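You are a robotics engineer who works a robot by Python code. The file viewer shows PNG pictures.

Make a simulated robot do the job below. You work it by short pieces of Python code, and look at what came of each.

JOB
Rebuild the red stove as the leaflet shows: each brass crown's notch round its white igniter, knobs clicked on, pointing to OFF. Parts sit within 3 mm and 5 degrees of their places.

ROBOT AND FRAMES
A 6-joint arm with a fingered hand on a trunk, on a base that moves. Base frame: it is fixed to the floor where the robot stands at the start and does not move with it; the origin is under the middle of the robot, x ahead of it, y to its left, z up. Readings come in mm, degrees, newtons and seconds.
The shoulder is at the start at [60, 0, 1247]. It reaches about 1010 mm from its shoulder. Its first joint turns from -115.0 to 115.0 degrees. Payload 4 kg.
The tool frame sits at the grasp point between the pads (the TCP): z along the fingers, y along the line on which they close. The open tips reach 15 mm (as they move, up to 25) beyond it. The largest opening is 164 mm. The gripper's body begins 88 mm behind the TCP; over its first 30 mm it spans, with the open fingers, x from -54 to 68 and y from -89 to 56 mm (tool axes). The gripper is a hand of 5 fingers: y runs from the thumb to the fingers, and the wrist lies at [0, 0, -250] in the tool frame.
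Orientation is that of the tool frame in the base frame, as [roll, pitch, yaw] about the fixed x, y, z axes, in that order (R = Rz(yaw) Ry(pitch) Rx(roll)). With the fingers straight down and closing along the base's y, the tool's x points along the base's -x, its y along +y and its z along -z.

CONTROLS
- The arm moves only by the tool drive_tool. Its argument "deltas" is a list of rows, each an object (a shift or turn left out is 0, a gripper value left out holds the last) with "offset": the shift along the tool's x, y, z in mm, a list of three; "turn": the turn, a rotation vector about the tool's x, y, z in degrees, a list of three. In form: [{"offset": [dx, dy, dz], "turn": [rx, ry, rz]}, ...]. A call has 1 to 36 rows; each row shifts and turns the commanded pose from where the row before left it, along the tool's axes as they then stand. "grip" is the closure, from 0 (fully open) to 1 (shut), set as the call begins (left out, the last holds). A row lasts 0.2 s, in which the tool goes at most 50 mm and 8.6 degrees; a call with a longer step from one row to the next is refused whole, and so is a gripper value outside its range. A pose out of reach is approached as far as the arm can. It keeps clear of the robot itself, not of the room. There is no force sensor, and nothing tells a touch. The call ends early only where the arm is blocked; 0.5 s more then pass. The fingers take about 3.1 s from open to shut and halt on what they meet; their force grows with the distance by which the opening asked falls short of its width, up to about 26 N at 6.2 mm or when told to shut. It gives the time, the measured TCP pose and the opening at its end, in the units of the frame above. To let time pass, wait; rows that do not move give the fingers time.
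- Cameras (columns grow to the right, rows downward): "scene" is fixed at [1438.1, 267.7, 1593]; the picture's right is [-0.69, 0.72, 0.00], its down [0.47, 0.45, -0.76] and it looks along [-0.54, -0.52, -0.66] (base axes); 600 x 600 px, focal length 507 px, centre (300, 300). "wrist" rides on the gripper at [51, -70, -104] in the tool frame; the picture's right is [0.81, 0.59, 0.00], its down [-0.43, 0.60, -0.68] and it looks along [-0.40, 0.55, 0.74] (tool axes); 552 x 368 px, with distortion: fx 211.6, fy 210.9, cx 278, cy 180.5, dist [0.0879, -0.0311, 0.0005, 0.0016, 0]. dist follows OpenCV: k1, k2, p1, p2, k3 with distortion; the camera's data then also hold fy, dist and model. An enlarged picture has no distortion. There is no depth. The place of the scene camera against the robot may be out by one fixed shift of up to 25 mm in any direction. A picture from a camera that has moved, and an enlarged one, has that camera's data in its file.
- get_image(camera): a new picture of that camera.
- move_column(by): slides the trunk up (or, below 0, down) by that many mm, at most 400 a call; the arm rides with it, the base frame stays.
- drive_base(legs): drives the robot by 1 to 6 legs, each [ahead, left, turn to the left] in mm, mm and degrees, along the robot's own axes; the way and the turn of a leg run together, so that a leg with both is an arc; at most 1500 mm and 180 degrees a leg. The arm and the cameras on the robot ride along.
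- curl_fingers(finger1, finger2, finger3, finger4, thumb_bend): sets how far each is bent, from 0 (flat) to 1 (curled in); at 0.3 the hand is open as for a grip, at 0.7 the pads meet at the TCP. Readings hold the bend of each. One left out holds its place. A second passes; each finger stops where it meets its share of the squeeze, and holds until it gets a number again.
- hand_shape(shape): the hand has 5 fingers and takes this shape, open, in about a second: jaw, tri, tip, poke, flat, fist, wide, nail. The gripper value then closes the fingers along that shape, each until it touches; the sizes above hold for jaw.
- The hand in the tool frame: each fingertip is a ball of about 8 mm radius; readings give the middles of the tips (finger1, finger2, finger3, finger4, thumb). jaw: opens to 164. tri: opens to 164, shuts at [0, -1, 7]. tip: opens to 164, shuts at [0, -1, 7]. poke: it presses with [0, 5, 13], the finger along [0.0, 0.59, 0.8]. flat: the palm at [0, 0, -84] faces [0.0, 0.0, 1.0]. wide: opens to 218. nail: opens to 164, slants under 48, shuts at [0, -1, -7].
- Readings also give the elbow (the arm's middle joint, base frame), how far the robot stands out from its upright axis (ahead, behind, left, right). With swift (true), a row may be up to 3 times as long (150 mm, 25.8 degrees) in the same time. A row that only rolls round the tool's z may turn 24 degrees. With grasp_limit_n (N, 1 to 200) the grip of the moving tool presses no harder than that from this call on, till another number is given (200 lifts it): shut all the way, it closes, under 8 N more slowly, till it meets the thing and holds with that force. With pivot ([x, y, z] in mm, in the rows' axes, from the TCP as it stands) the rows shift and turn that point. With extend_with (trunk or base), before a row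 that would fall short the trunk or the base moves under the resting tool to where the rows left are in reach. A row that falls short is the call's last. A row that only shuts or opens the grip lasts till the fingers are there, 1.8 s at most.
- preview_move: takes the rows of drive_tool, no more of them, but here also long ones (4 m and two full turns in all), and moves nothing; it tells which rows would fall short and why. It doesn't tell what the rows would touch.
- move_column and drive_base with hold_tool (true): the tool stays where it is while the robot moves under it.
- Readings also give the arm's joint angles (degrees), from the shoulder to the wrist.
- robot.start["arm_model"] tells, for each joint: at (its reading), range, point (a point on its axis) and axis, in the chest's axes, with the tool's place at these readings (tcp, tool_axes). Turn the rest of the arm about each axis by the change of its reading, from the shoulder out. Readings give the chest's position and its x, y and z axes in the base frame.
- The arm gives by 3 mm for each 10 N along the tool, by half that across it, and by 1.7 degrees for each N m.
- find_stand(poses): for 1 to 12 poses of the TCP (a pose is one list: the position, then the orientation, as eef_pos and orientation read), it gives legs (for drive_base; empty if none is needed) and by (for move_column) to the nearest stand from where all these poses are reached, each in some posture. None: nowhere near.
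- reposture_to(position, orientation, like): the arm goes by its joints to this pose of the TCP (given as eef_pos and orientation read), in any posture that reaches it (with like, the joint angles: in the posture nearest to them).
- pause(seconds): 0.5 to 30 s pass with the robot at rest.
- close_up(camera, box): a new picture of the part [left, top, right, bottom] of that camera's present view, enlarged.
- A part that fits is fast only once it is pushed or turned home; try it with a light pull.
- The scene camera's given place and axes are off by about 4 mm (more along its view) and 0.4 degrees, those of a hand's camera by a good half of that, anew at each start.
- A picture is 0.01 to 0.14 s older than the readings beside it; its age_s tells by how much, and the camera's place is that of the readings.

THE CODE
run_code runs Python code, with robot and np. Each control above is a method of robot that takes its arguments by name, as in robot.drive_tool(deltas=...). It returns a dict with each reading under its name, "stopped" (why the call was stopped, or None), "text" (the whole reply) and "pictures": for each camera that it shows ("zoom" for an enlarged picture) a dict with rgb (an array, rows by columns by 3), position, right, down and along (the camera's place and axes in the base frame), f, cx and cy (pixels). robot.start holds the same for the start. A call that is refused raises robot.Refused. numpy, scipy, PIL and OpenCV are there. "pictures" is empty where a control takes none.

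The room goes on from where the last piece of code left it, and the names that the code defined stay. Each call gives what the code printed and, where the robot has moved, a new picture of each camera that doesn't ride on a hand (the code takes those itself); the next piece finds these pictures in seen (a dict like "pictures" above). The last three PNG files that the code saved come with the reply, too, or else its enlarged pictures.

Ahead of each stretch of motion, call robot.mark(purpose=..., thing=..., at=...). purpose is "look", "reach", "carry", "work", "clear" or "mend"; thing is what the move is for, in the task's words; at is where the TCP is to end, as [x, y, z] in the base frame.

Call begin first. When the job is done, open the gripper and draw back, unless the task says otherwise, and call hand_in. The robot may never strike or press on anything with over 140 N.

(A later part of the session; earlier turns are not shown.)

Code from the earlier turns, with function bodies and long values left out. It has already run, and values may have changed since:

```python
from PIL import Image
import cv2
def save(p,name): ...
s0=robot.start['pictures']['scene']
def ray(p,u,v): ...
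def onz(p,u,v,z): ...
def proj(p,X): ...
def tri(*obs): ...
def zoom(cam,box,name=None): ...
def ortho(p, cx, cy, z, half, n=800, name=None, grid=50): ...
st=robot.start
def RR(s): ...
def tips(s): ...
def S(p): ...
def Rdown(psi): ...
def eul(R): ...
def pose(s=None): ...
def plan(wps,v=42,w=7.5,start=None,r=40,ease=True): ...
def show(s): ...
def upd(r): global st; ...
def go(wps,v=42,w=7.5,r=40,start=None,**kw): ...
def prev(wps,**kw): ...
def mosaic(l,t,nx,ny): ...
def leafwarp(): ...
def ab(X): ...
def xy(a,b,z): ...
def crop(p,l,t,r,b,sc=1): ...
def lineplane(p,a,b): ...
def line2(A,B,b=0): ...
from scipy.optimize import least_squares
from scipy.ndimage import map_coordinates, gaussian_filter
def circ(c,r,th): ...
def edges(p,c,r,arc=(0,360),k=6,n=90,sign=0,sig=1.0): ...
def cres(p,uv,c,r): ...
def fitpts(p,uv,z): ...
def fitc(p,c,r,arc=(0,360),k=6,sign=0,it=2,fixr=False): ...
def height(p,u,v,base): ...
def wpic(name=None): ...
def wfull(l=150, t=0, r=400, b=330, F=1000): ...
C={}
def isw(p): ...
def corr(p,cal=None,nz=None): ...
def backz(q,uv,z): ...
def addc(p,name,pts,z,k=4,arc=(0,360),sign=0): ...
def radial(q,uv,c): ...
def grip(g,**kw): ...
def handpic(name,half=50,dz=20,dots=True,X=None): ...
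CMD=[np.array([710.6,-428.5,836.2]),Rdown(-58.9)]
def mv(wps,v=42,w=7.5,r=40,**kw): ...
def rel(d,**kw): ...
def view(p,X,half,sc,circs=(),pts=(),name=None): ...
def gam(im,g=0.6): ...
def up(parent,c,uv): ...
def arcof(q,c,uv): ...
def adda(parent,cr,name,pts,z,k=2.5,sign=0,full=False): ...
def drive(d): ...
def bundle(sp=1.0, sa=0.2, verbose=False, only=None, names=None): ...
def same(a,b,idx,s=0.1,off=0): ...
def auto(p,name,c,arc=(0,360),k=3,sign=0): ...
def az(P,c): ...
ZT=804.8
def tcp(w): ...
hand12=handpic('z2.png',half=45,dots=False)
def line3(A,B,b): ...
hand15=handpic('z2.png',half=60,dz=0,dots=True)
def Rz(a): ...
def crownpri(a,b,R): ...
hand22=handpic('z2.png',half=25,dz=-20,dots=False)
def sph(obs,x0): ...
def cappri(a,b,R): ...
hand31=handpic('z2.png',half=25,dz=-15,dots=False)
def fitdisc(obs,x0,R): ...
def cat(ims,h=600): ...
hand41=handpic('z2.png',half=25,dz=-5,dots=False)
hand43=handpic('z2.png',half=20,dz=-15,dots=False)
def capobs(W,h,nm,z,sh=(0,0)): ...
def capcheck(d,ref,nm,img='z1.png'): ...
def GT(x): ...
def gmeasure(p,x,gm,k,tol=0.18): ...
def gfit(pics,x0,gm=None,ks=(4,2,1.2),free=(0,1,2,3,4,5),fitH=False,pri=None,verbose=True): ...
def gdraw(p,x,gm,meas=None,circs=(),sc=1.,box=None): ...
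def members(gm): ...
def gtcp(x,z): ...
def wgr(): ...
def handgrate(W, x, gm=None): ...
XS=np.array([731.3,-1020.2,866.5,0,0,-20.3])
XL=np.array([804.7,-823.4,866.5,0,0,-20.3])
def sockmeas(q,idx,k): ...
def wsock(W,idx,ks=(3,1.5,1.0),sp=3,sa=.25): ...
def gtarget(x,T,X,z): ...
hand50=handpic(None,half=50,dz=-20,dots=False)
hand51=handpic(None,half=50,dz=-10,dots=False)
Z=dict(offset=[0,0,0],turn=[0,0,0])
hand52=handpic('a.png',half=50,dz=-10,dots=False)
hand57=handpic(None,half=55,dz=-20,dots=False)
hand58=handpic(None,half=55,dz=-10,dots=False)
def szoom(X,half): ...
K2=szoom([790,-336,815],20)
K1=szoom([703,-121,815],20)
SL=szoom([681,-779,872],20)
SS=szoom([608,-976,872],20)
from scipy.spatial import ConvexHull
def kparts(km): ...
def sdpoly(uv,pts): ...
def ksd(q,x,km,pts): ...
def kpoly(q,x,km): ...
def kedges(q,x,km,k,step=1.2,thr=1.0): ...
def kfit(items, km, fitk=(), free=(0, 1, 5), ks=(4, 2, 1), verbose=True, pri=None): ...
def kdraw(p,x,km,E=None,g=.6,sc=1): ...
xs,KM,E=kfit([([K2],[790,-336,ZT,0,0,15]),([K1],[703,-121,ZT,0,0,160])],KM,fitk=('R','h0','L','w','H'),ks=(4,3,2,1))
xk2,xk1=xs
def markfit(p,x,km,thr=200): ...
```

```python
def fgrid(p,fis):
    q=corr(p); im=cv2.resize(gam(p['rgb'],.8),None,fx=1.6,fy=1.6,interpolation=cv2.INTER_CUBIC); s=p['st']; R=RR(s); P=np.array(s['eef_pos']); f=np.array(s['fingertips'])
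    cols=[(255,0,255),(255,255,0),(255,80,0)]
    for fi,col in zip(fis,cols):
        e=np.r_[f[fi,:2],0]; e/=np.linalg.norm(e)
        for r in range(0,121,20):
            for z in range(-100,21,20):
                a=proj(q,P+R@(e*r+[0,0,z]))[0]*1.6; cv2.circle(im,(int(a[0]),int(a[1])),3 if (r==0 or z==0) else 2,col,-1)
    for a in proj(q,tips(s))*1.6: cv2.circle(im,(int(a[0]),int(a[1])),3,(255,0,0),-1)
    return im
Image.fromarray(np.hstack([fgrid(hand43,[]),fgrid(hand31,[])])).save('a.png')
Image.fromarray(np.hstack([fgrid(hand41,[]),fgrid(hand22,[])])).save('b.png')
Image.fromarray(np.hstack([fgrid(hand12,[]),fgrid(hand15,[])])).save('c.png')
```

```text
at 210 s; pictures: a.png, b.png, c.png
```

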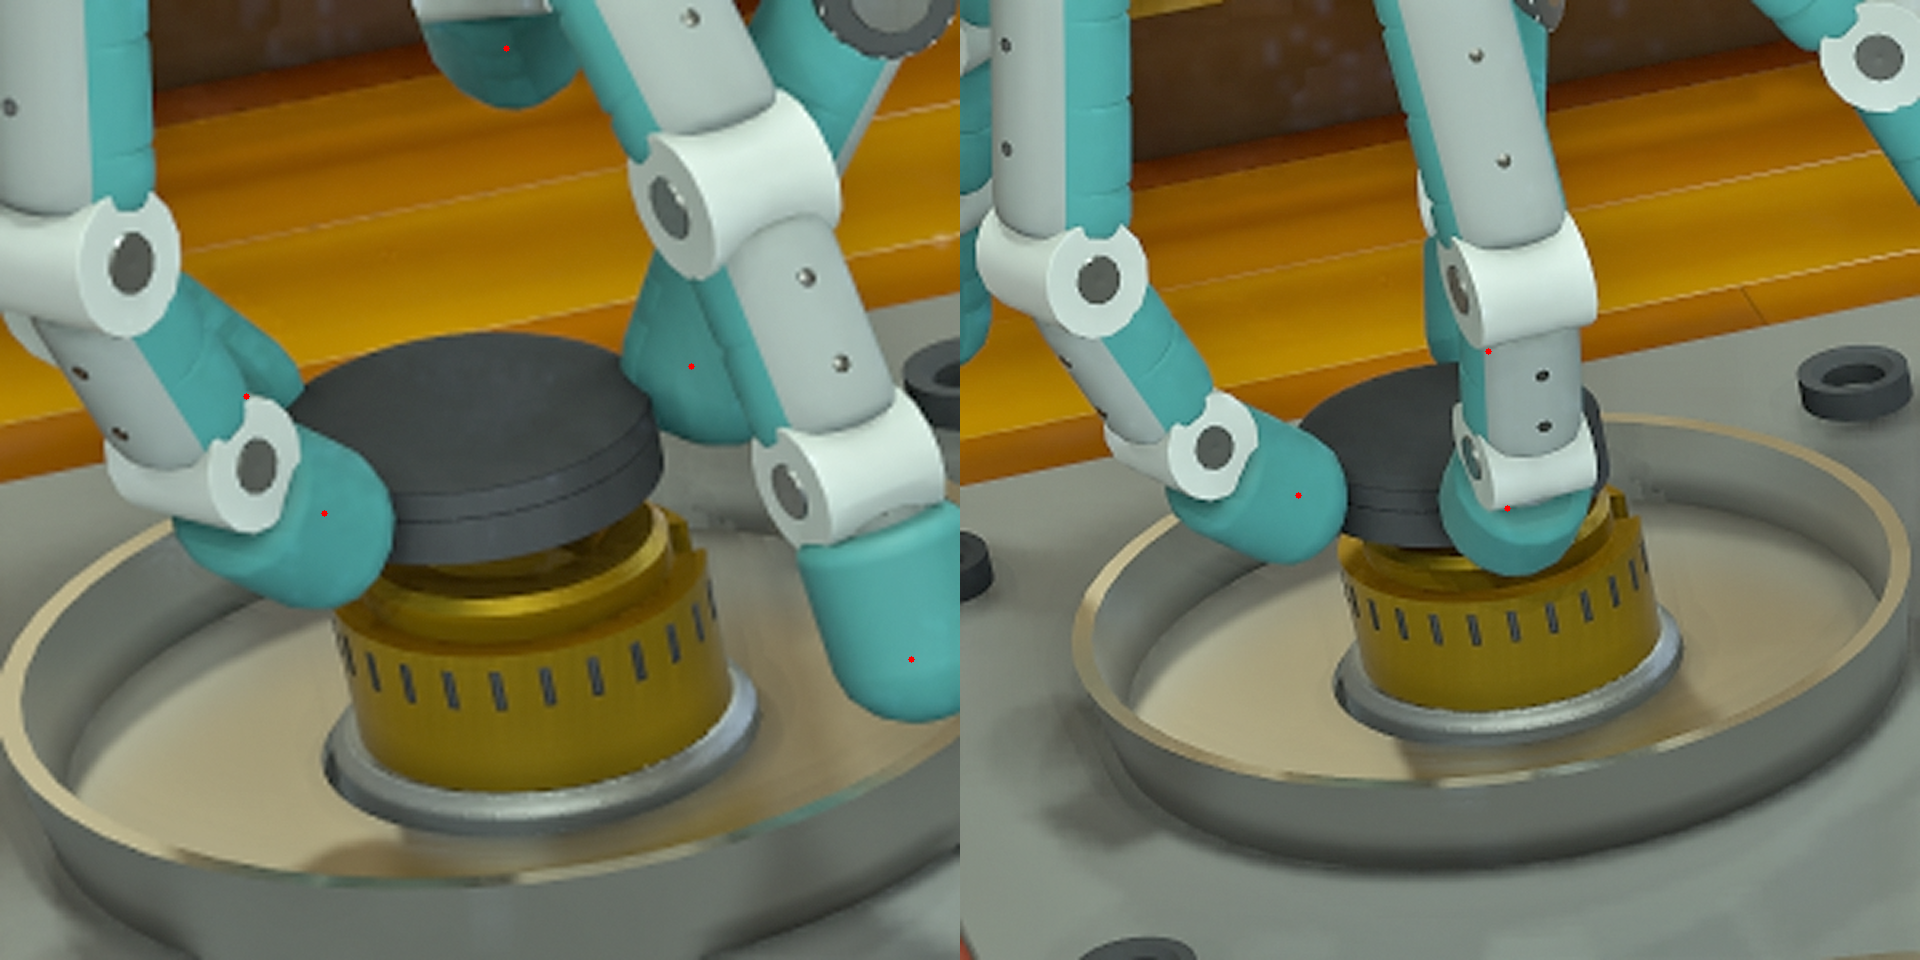

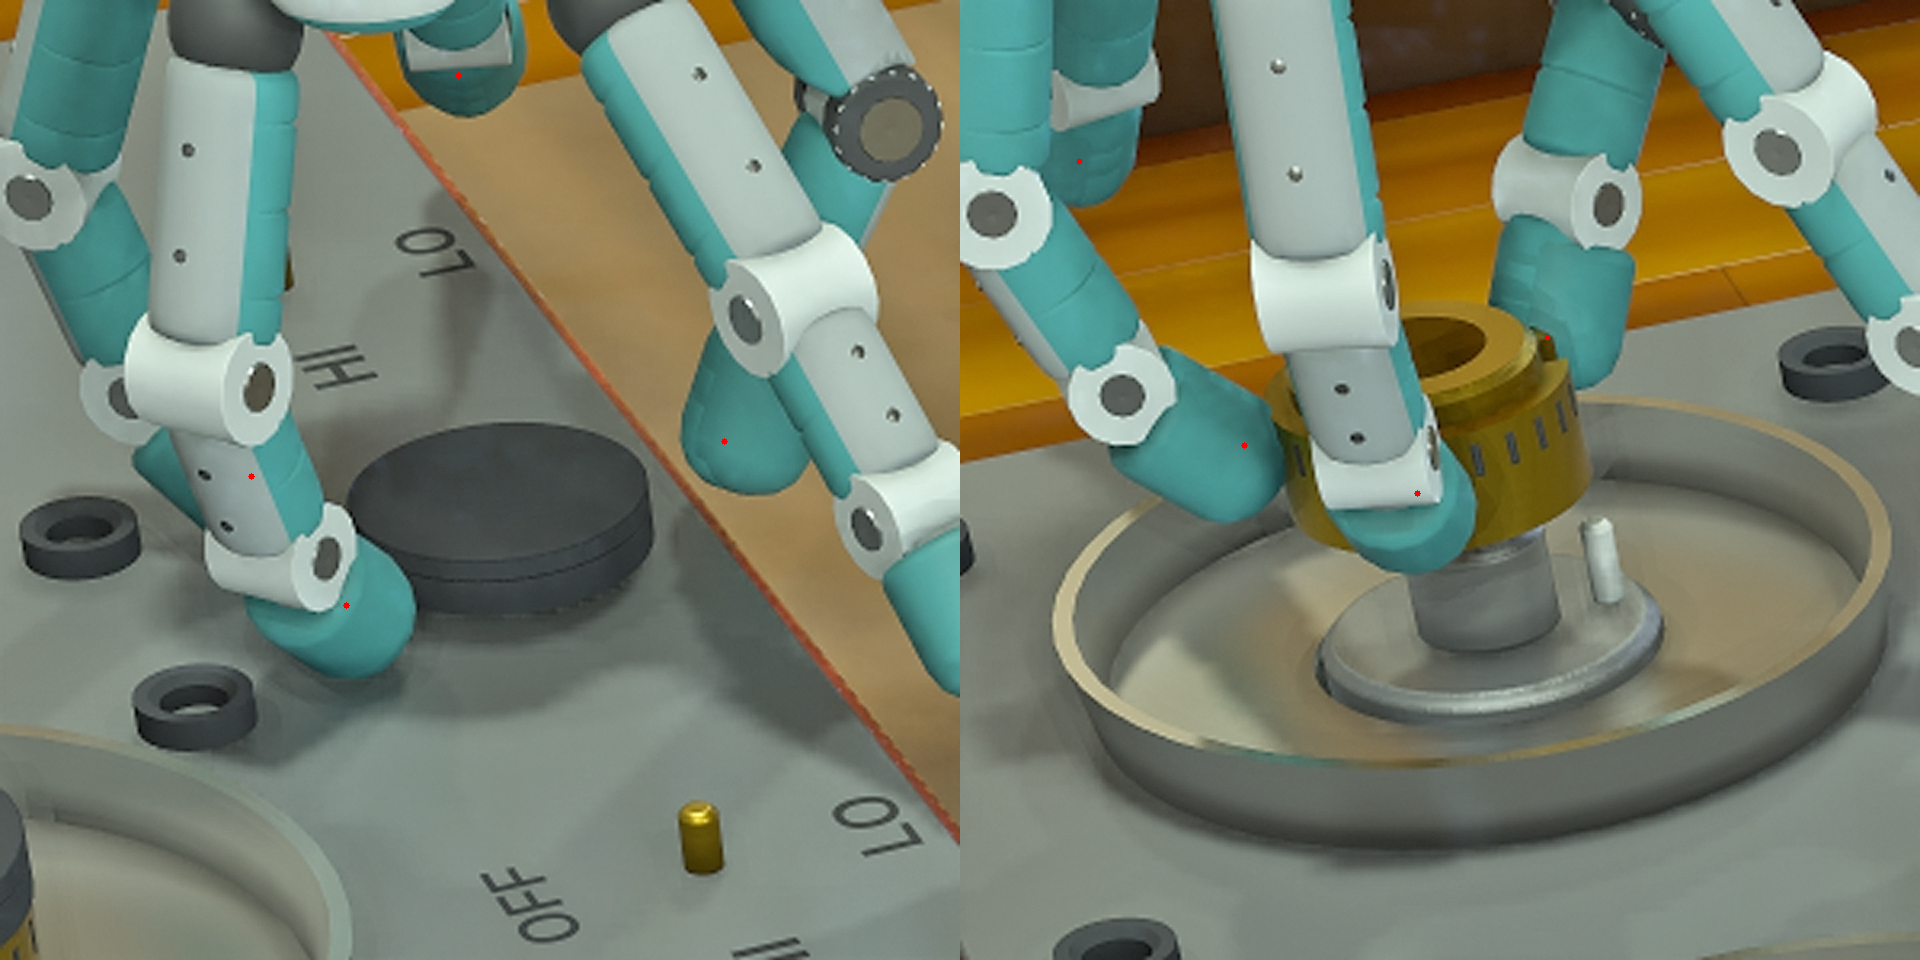

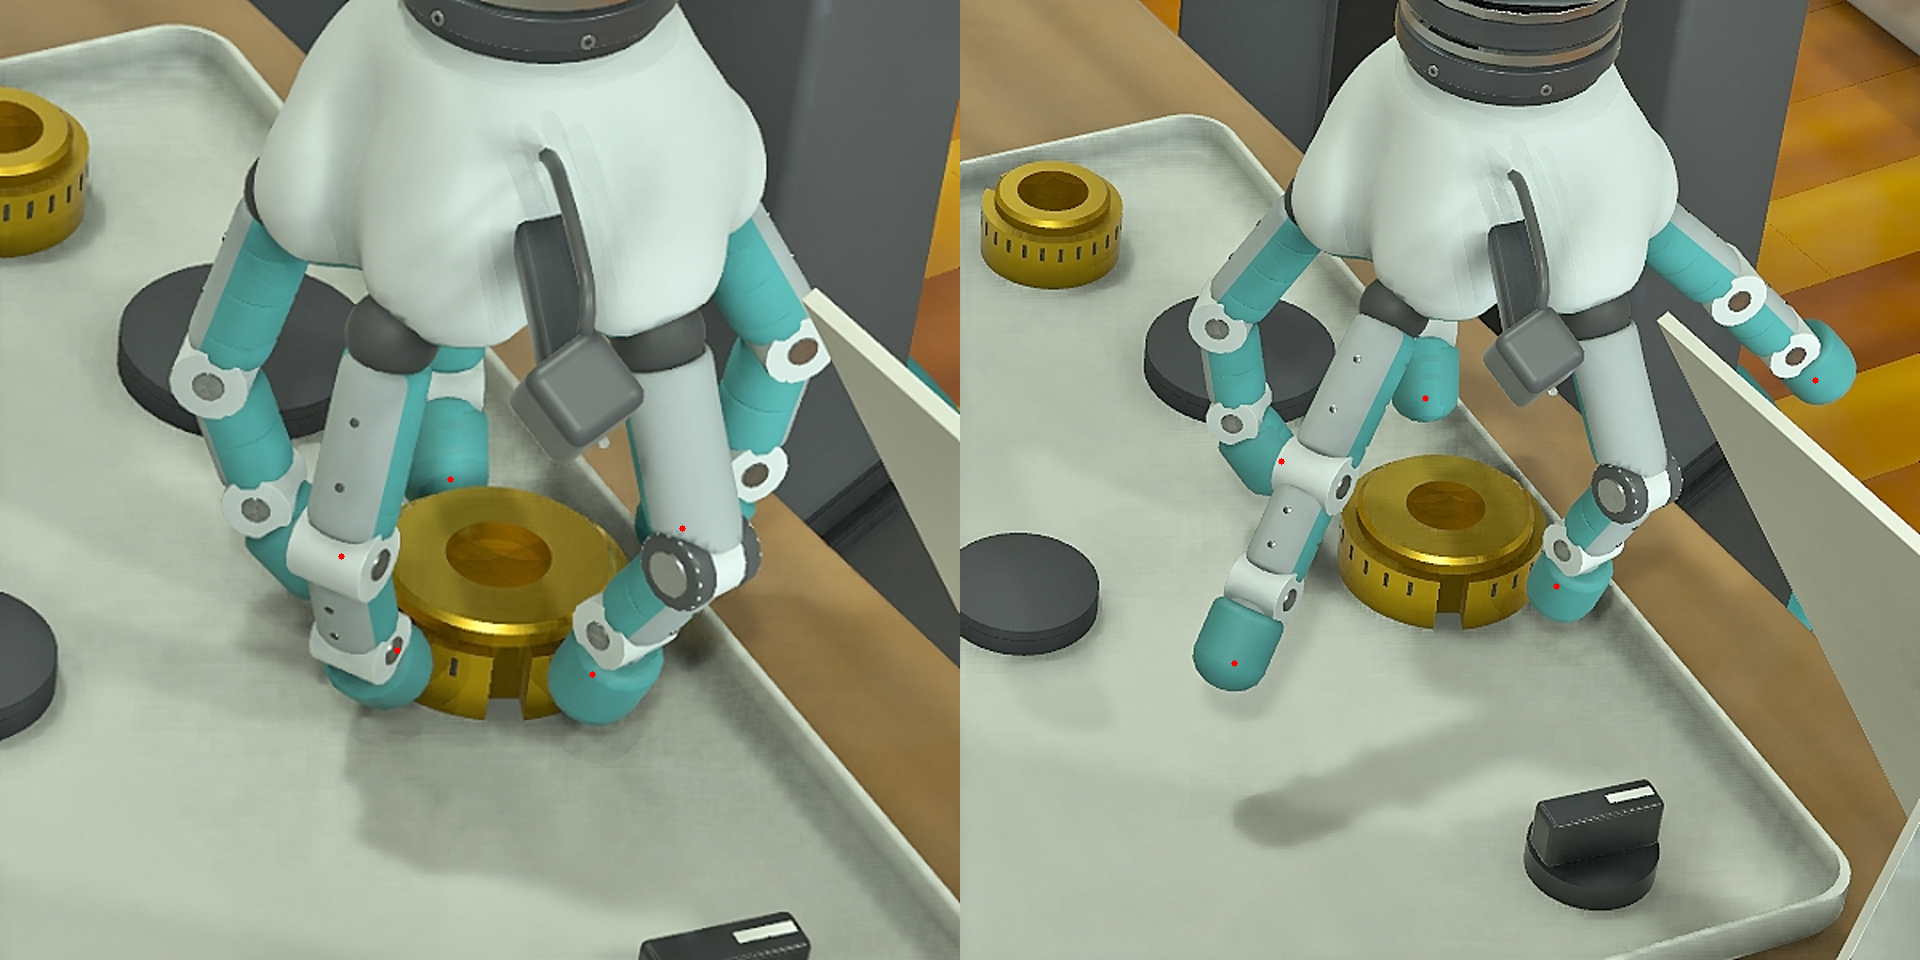

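```python
def joint(p,fi,uvs,off=0):
    q=corr(p); s=p['st']; R=RR(s); P=np.array(s['eef_pos']); f=np.array(s['fingertips']); e=np.r_[f[fi,:2],0]; e/=np.linalg.norm(e); n=R@np.cross([0,0,1],e)
    if n@(q['position']-P)<0: n=-n
    out=[]
    for u,v in uvs:
        o,d=ray(q,(u-off)/1.6,v/1.6); X=o+d*((P+9.5*n-o)@n)/(d@n); l=R.T@(X-P); out.append([l@e,l[2]])
    out.append([f[fi]@e,f[fi,2]]); out=np.array(out); print(fi,out.round(0).tolist(),np.linalg.norm(np.diff(out,axis=0),axis=1).round(1),'cos',round(abs(d@n),2))
joint(hand43,1,[(131,264),(256,465)]);joint(hand43,0,[(668,207),(789,490)]);joint(hand31,2,[(1098,280),(1214,447)],960)
joint(hand22,2,[(992,214),(1122,395)],960);joint(hand22,0,[(1777,154),(1912,345)],960)
joint(hand15,1,[(1217,328),(1231,424)],960);joint(hand15,3,[(1739,300),(1796,356)],960);joint(hand12,1,[(208,386),(255,510)]);joint(hand12,4,[(668,574),(597,635)])
# stems
def stemparts(sm):
    th=np.linspace(0,2*np.pi,33)[:-1]; return np.vstack([np.c_[r*np.cos(th),r*np.sin(th),np.full(32,z)] for r,z in((sm['r'],0),(sm['r'],sm['h']-1.2),(sm['r']-.35,sm['h']-.35),(sm['r']-1.2,sm['h']))])
def stemedge(p,X,k=4):
    q=corr(p); im=p['rgb'].astype(float); Y=gaussian_filter((im[...,0]+im[...,1])/2-im[...,2],.7)/ (gaussian_filter(im.mean(2),.7)+40)
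    u,v=proj(q,X+[0,0,6])[0]; pm=q['f']/((X-q['position'])@q['along']); w=int(12*pm); l,t=max(0,int(u-w)),max(0,int(v-w)); sub=cv2.resize(Y[t:t+2*w,l:l+2*w],None,fx=4,fy=4,interpolation=cv2.INTER_CUBIC)
    m=(sub>0.22).astype(np.uint8); nl,lab,stt,cen=cv2.connectedComponentsWithStats(m); i=1+np.argmin(np.hypot(*(cen[1:]-4*np.array([u-l,v-t])).T)+1e3*(stt[1:,4]<16*pm*pm*10))
    c=max(cv2.findContours((lab==i).astype(np.uint8),cv2.RETR_EXTERNAL,cv2.CHAIN_APPROX_NONE)[0],key=len)[:,0]
    return q,(c[::4]+.5)/4+[l,t],pm
def stemfit(pics,X,sm=None,freez=False,fits=True):
    sm=sm or dict(r=3.,h=12.); E=[stemedge(p,np.array(X,float)) for p in pics]
    def F(v):
        s2=dict(r=v[3],h=v[4]); return np.concatenate([sdpoly(proj(q,v[:3]+stemparts(s2)),e)/pm/.15*np.sqrt(30/len(e)) for q,e,pm in E]+[[(v[2]-X[2])/(2 if freez else .01)],[(v[3]-sm['r'])/(1 if fits else .01),(v[4]-sm['h'])/(3 if fits else .01)]])
    s=least_squares(F,np.r_[X,sm['r'],sm['h']],loss='soft_l1',diff_step=1e-6)
    with np.printoptions(precision=2): print('stem',s.x,np.median(abs(s.fun))*.15)
    return s.x,E
ZS=867.0
for p in (SL,hand41,hand58,hand57): stemfit([p],[681,-779,ZS])
for p in (hand58,hand50,hand51,hand52): stemfit([p],[608,-976,ZS])
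for X in (XL,XS): print(np.array(X[:2])-130*np.array([np.cos(np.radians(-20.3)),np.sin(np.radians(-20.3))]))
```

```text
1 [[61.0, -41.0], [48.0, -10.0], [28.0, 6.0]] [33.4 25.9] cos 0.63
0 [[76.0, -48.0], [91.0, -18.0], [95.0, 5.0]] [33.9 23.7] cos 0.44
2 [[61.0, -43.0], [48.0, -12.0], [28.0, 6.0]] [33.8 26.2] cos 0.76
2 [[58.0, -39.0], [45.0, -8.0], [28.0, 7.0]] [33.4 22.8] cos 0.91
0 [[69.0, -45.0], [86.0, -16.0], [99.0, 4.0]] [33.1 23.8] cos 0.83
1 [[70.0, -45.0], [63.0, -12.0], [49.0, 6.0]] [33.9 22.7] cos 0.78
3 [[81.0, -55.0], [104.0, -30.0], [119.0, -11.0]] [33.8 24.2] cos 0.67
1 [[60.0, -41.0], [47.0, -10.0], [29.0, 7.0]] [34.  24.9] cos 0.78
4 [[64.0, -41.0], [47.0, -13.0], [40.0, 8.0]] [32.2 22.4] cos 0.59
stem [ 683.44 -778.93  867.      2.88    9.49] 0.013188707986994026
stem [ 683.37 -779.04  867.      2.88    9.37] 0.017234789974536372
stem [ 683.25 -779.15  867.      2.79    9.49] 0.02939127262893362
stem [ 683.18 -779.29  867.      2.8     9.39] 0.03153310251511368
stem [ 609.9  -976.    867.      2.84    9.53] 0.04375227017536089
stem [ 610.06 -975.77  867.      2.86    9.7 ] 0.0438276866609316
stem [ 609.98 -975.88  867.      2.86    9.67] 0.05067538846640322
stem [ 610.04 -975.81  867.      2.86    9.68] 0.03798554824708623
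[ 682.8 -778.3]
[ 609.4 -975.1]
at 210 s; pictures: none, as the robot has not moved
```

```python
STL=np.array([683.1,-778.8,867.]); STS=np.array([609.8,-975.7,867.])
KM.update(R=17.95,h0=8.1,L=33.75,w=11.7,H=23.85)
def ktcp(x,dz,d=6.): 
    a=np.radians(x[5]); return np.array([x[0]-d*np.cos(a),x[1]-d*np.sin(a),x[2]+dz])
p=CMD[0].copy()
mv([(p+[0,0,45],None)],v=22)
t2=ktcp(xk2,24.2); print(t2)
robot.mark(purpose='reach',thing='knob',at=[float(v) for v in t2])
R2=Rdown(xk2[5]-90)
mv([(np.r_[p[0]-5,p[1]+120,965],None),(np.r_[t2[:2]-[0,25],925],R2),(np.r_[t2[:2],890],None),(np.r_[t2[:2],862],None)],v=42,r=40,grip=0.8)
print(st['fingertips'])
def wkn():
    W=wfull(180,20,380,280,900); W['sp']=3; return W
W59=wkn(); hand59=handpic(None,half=40,dz=-10,dots=False)
Image.fromarray(cat([kdraw(W59,xk2,KM),kdraw(hand59,xk2,KM)],990)).save('a.png')
```

```text
t 210.9 stopped None pos [804.8, -817.7, 954.1] ori [179.3, 1.1, 159.9] w 186.1 bend [0.21, 0.21, 0.21, 0.22, 0.08] j [29.1, 60.9, 0.0, 51.3, 1.0, 66.7, -98.9] base [106.6, -470.9, 0.5] chest [109.5, -476.7, 1183.7]
  read-cmd [-1.2 -2.9  1.8] [-0.5 -0.2  0.1]
[ 784.4 -337.4  829. ]
t 214.9 stopped None pos [787.4, -340.4, 860.9] ori [179.7, 0.3, 104.2] w 43.8 bend [0.6, 0.59, 0.59, 0.6, 0.59] j [-11.8, 54.0, 0.0, 78.9, -0.4, 46.7, -1.7] base [106.6, -470.9, 0.5] chest [109.9, -474.5, 1184.0]
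  read-cmd [ 3.  -3.  -1.1] [-0.2 -0.4 -0.2]
[[28.2, -9.5, 6.6], [16.7, 24.4, 6.7], [-16.6, 24.5, 6.6], [-28.4, -8.8, 5.4], [0.1, -29.2, 6.6]]
at 215 s; pictures: scene, a.png
```

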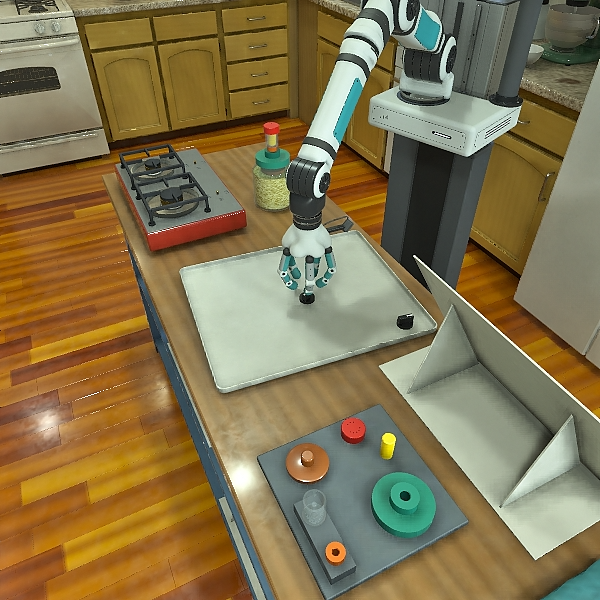

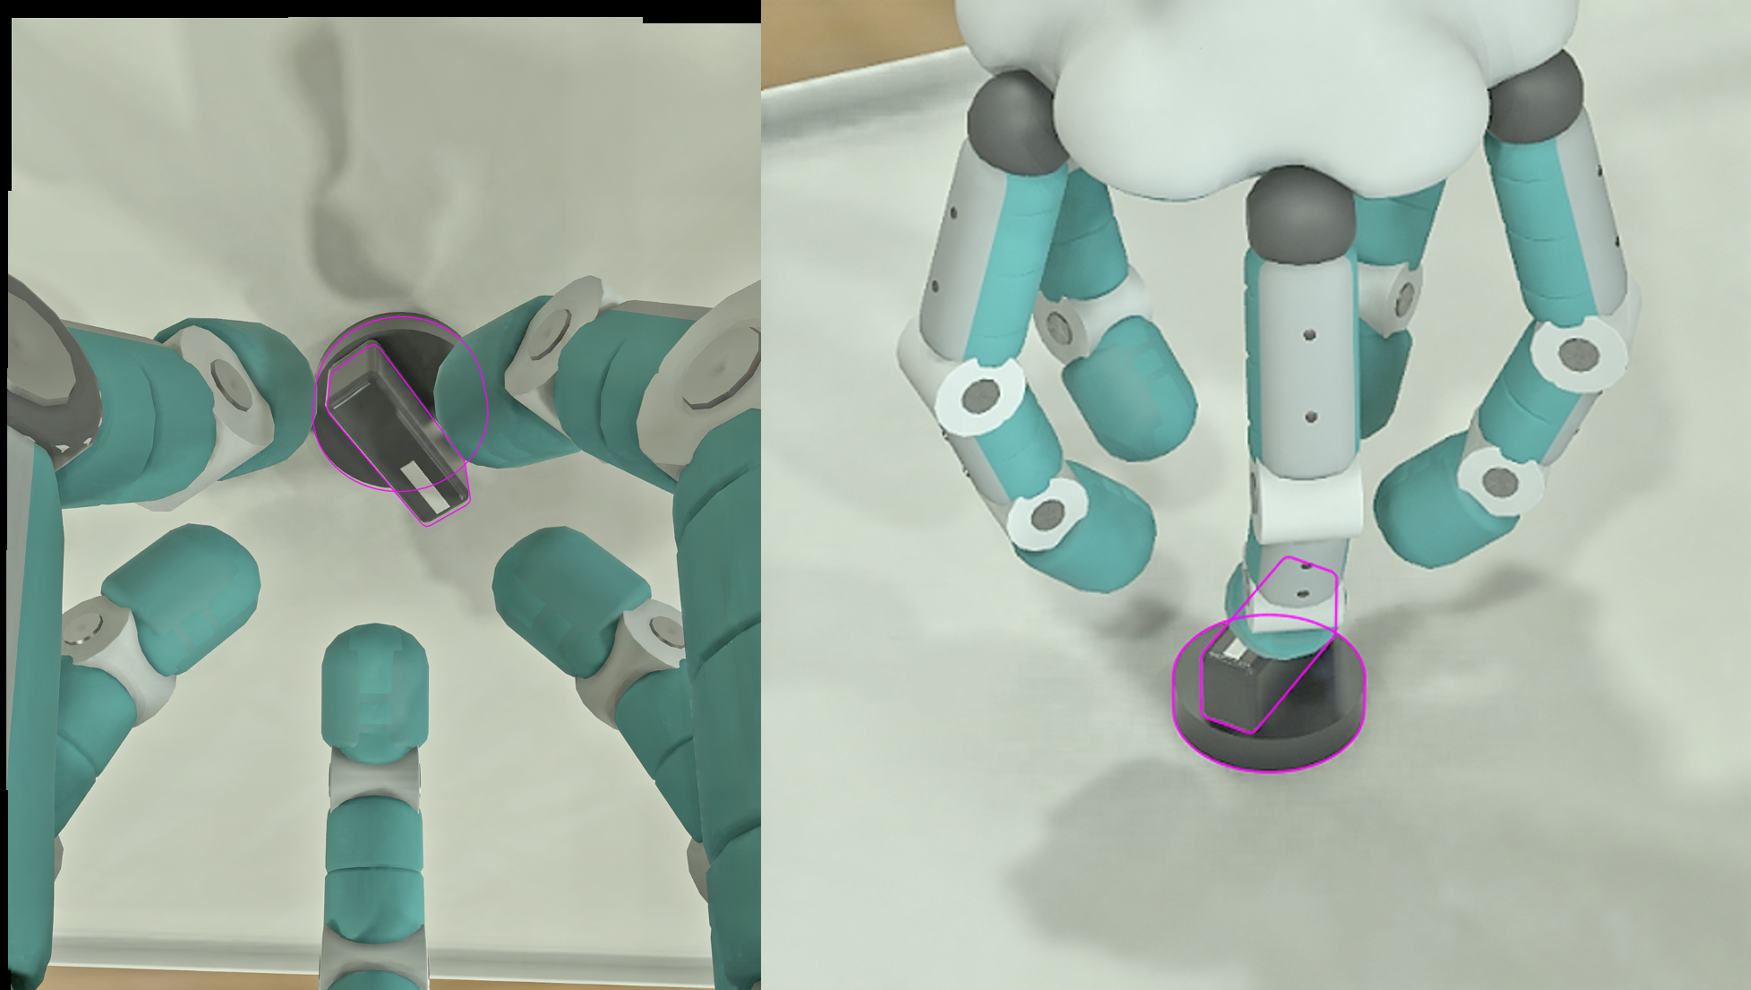

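```python
def khand(W,x0,free=(0,1,2,5),ks=(3,2,1),verbose=True):
    xs,_,E=kfit([([W],x0)],KM,free=free,ks=ks,verbose=verbose); x=xs[0]; s=W['st']; R=RR(s)
    T,Rt=tcp(W) if 'nz' in W else (np.array(s['eef_pos']),R)
    l=Rt.T@(x[:3]-T); Rl=Rt.T@GT(x); print('knob in tool',l.round(2),'yaw err',np.degrees(np.arctan2(Rl[0,0],Rl[1,0])).round(2),'axis',Rl[:,2].round(3)); return x,E[0][0][1]
x,e=khand(W59,xk2); markfit(W59,x,KM)
x,e=khand(W59,xk2,free=(0,1,5)); markfit(W59,x,KM)
print(x[:3]-xk2[:3])
gA=handpic(None,half=50,X=np.array([XL[0]-25,XL[1]-90,890.]),dots=False)
gfit([gA],np.array(XL,float)+[0,0,1.4,0,0,0],ks=(2,1.5,1.2),free=(0,1,5));gfit([gA],np.array(XS,float)+[0,0,1.4,0,0,0],ks=(2,1.5,1.2),free=(0,1,5))
Image.fromarray(cat([kdraw(W59,x,KM,e),gam(gA['rgb'],.8)],990)).save('a.png')
```

```text
[array([ 788.95, -335.81,  805.24,    0.  ,    0.  ,   14.37])] {'R': 17.95, 'h0': 8.1, 'L': 33.75, 'w': 11.7, 'H': 23.85, 'c': 1.5} med 0.026 [[77]] sd [0.08 0.05 0.17 0.25]
knob in tool [ 4.4  2.3 55.6] yaw err 0.17 axis [-0.  0. -1.]
mark centre [ 8.9 -0.1] size [ 3.1 13.2] angle -0.35
[array([ 789.15, -335.9 ,  804.8 ,    0.  ,    0.  ,   14.35])] {'R': 17.95, 'h0': 8.1, 'L': 33.75, 'w': 11.7, 'H': 23.85, 'c': 1.5} med 0.055 [[78]] sd [0.03 0.04 0.27]
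knob in tool [ 4.2  2.5 56.1] yaw err 0.15 axis [-0.  0. -1.]
mark centre [ 9.  -0.1] size [ 3.1 13.2] angle -0.39
[-1.  0.  0.]
grate [ 804.5  -822.41  867.9     0.      0.    -20.05] H 44.7 n [65] med mm 0.12 sd [0.09 0.13 0.06] w [0.99]
grate [  732.14 -1020.42   867.9      0.       0.     -20.09] H 44.7 n [69] med mm 0.08 sd [0.09 0.12 0.07] w [0.98]
at 215 s; pictures: a.png
```

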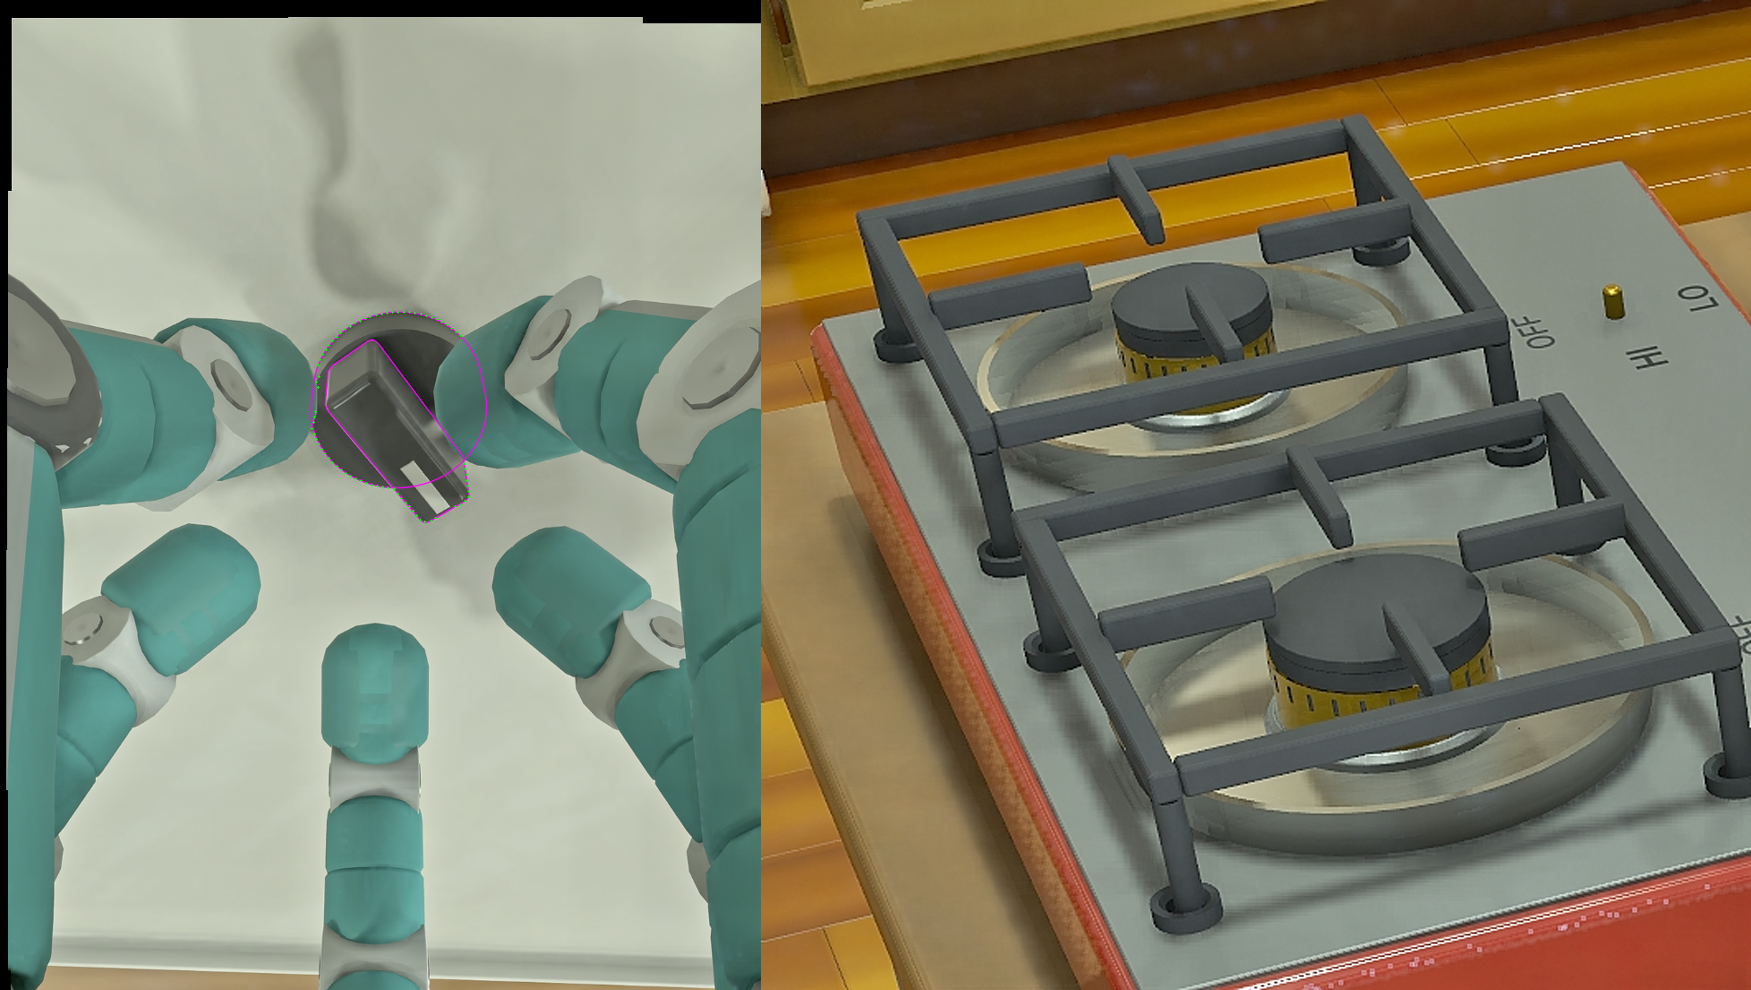

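```python
p=CMD[0].copy()
mv([(np.r_[p[:2]+[-3.0,2.1],850],None),(np.r_[p[:2]+[-3.0,2.1],828.8],None)],v=10,r=4)
W60=wkn(); hand60=handpic(None,half=30,dz=0,dots=False)
x,e=khand(W60,xk2); markfit(W60,x,KM)
Image.fromarray(cat([kdraw(W60,x,KM,e),kdraw(hand60,xk2,KM)],990)).save('a.png')
```

```text
t 216.3 stopped None pos [783.2, -337.5, 827.1] ori [179.7, 0.4, 104.3] w 43.8 bend [0.6, 0.59, 0.59, 0.6, 0.59] j [-12.1, 57.2, 0.0, 78.5, -0.5, 44.0, -1.2] base [106.6, -470.9, 0.5] chest [110.0, -474.5, 1184.0]
  read-cmd [ 1.8 -2.2 -1.7] [-0.3 -0.4 -0.1]
[array([ 789.16, -335.63,  805.04,    0.  ,    0.  ,   14.28])] {'R': 17.95, 'h0': 8.1, 'L': 33.75, 'w': 11.7, 'H': 23.85, 'c': 1.5} med 0.053 [[89]] sd [0.09 0.05 0.12 0.26]
knob in tool [ 0.5  6.1 22.1] yaw err -0.02 axis [-0.  0. -1.]
mark centre [ 8.9 -0.2] size [ 3.1 13.2] angle -0.12
at 216 s; pictures: scene, a.png
```

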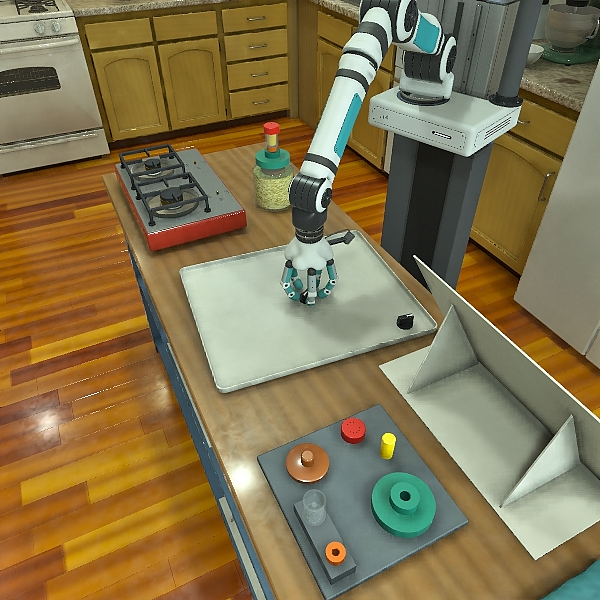

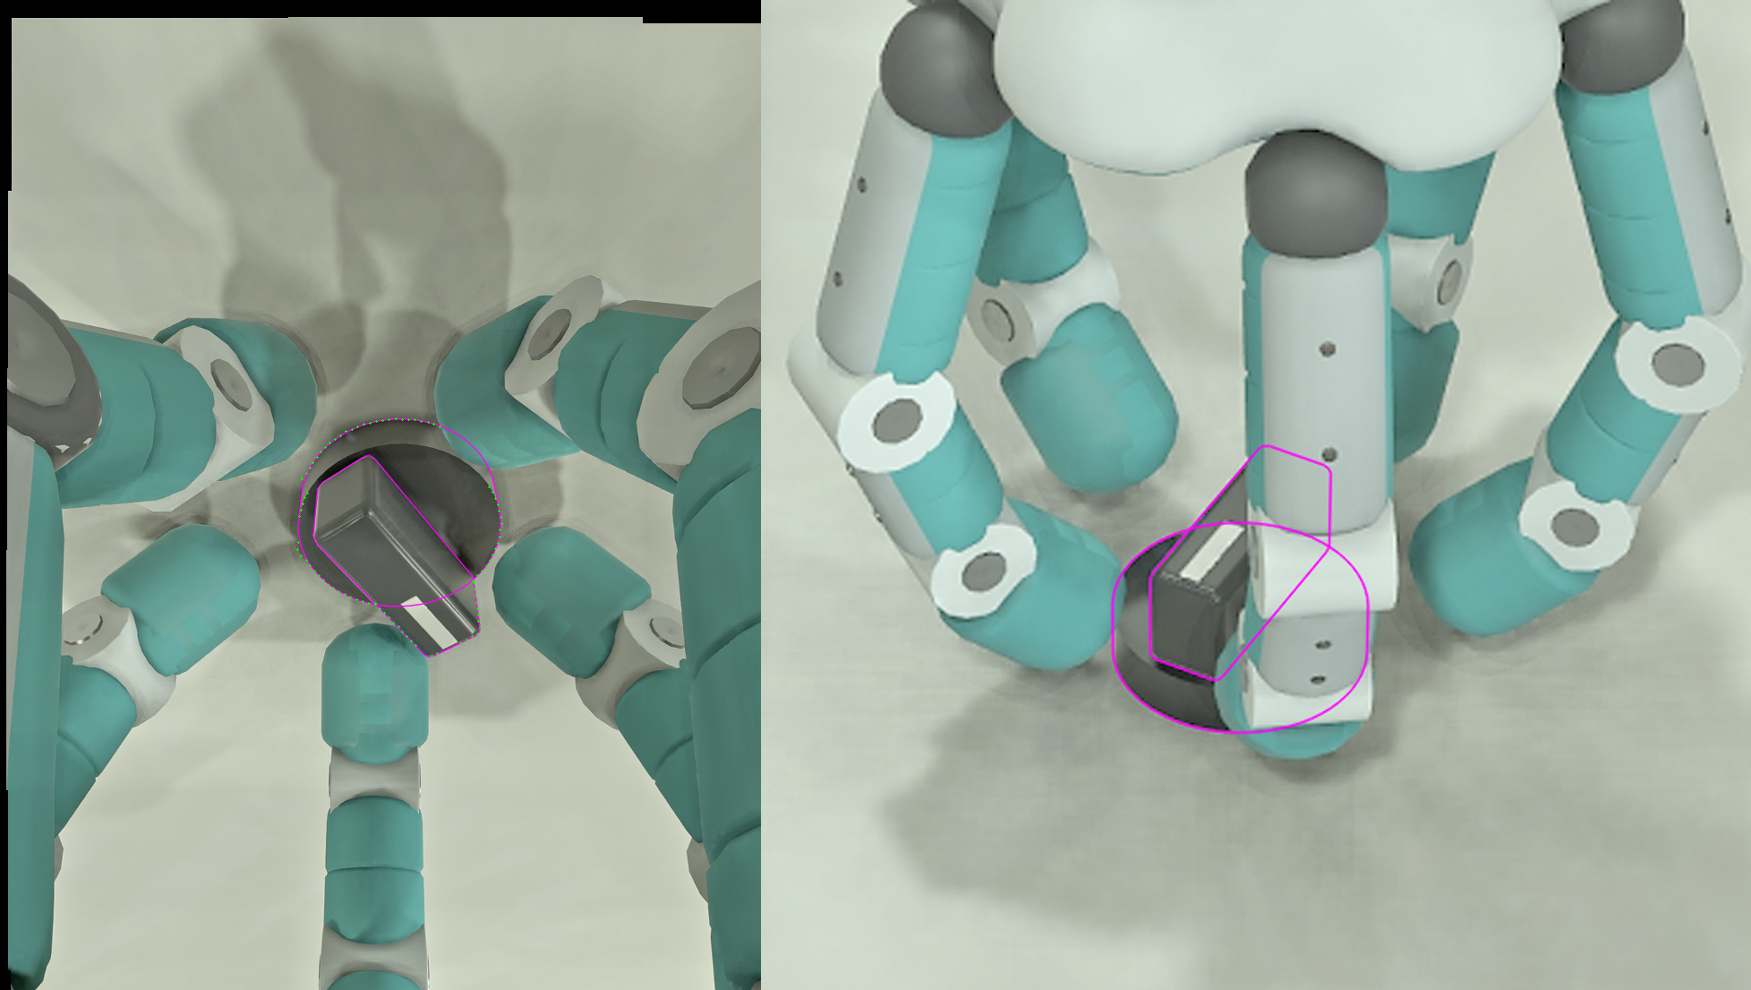

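```python
rel([0,0,1.3],v=3)
W=wkn(); x,e=khand(W,xk2,verbose=False); h=(RR(st).T@(x[:3]-st['eef_pos']))[2]
if 23.0<h<26.2:
    upd(robot.drive_tool(deltas=[Z]*6,grip=1.0,grasp_limit_n=20)); print(st['fingertips'])
W61=wkn(); hand61=handpic(None,half=30,dz=0,dots=False)
Image.fromarray(cat([kdraw(W61,x,KM),kdraw(hand61,xk2,KM)],990)).save('a.png')
```

```text
t 216.8 stopped None pos [783.1, -337.5, 828.3] ori [179.7, 0.4, 104.3] w 43.8 bend [0.6, 0.59, 0.59, 0.6, 0.59] j [-12.1, 57.1, 0.0, 78.5, -0.5, 44.0, -1.2] base [106.6, -470.9, 0.5] chest [109.9, -474.5, 1184.0]
  read-cmd [ 1.7 -2.2 -1.8] [-0.3 -0.4 -0.1]
knob in tool [-0.1  6.7 22.8] yaw err -0.22 axis [-0.  0. -1.]
at 217 s; pictures: scene, a.png
```

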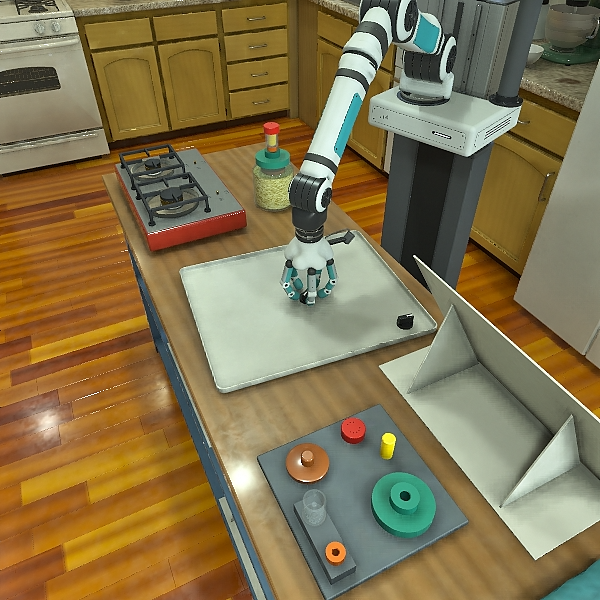

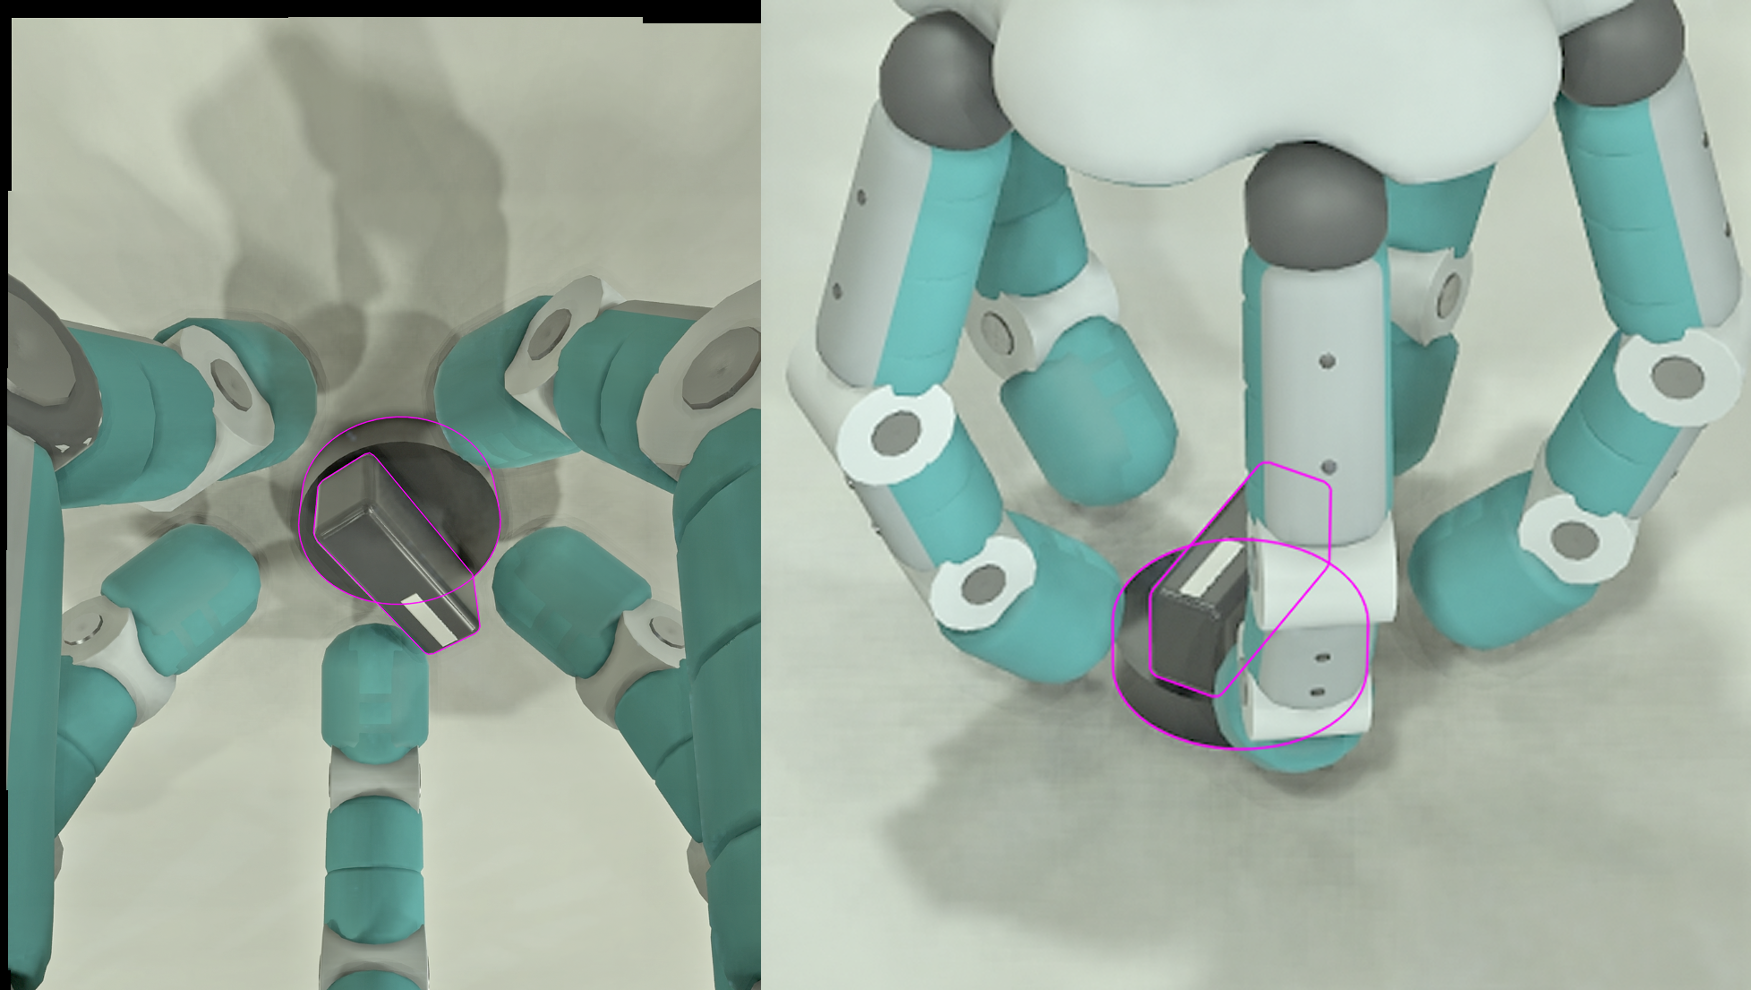

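```python
upd(robot.drive_tool(deltas=[dict(offset=[0,0,-0.9],turn=[0,0,0])]+[Z]*6,grip=1.0,grasp_limit_n=20)); CMD[0]=CMD[0]+CMD[1]@[0,0,-0.9]; print(st['fingertips'])
W61=wkn(); hand61=handpic(None,half=30,dz=0,dots=False)
Image.fromarray(cat([kdraw(W61,x,KM),kdraw(hand61,xk2,KM)],990)).save('a.png')
```

```text
t 219.4 stopped None pos [782.5, -338.4, 829.7] ori [179.7, 0.4, 104.3] w 20.1 bend [0.69, 0.68, 0.68, 0.69, 0.65] j [-12.1, 57.1, 0.0, 78.5, -0.5, 44.1, -1.2] base [106.6, -470.9, 0.5] chest [110.0, -474.5, 1184.0]
[[11.0, -0.6, 6.7], [11.0, 10.2, 3.7], [-10.9, 10.0, 3.5], [-11.0, -3.0, 4.9], [0.1, -13.7, 3.8]]
at 219 s; pictures: scene, a.png
```

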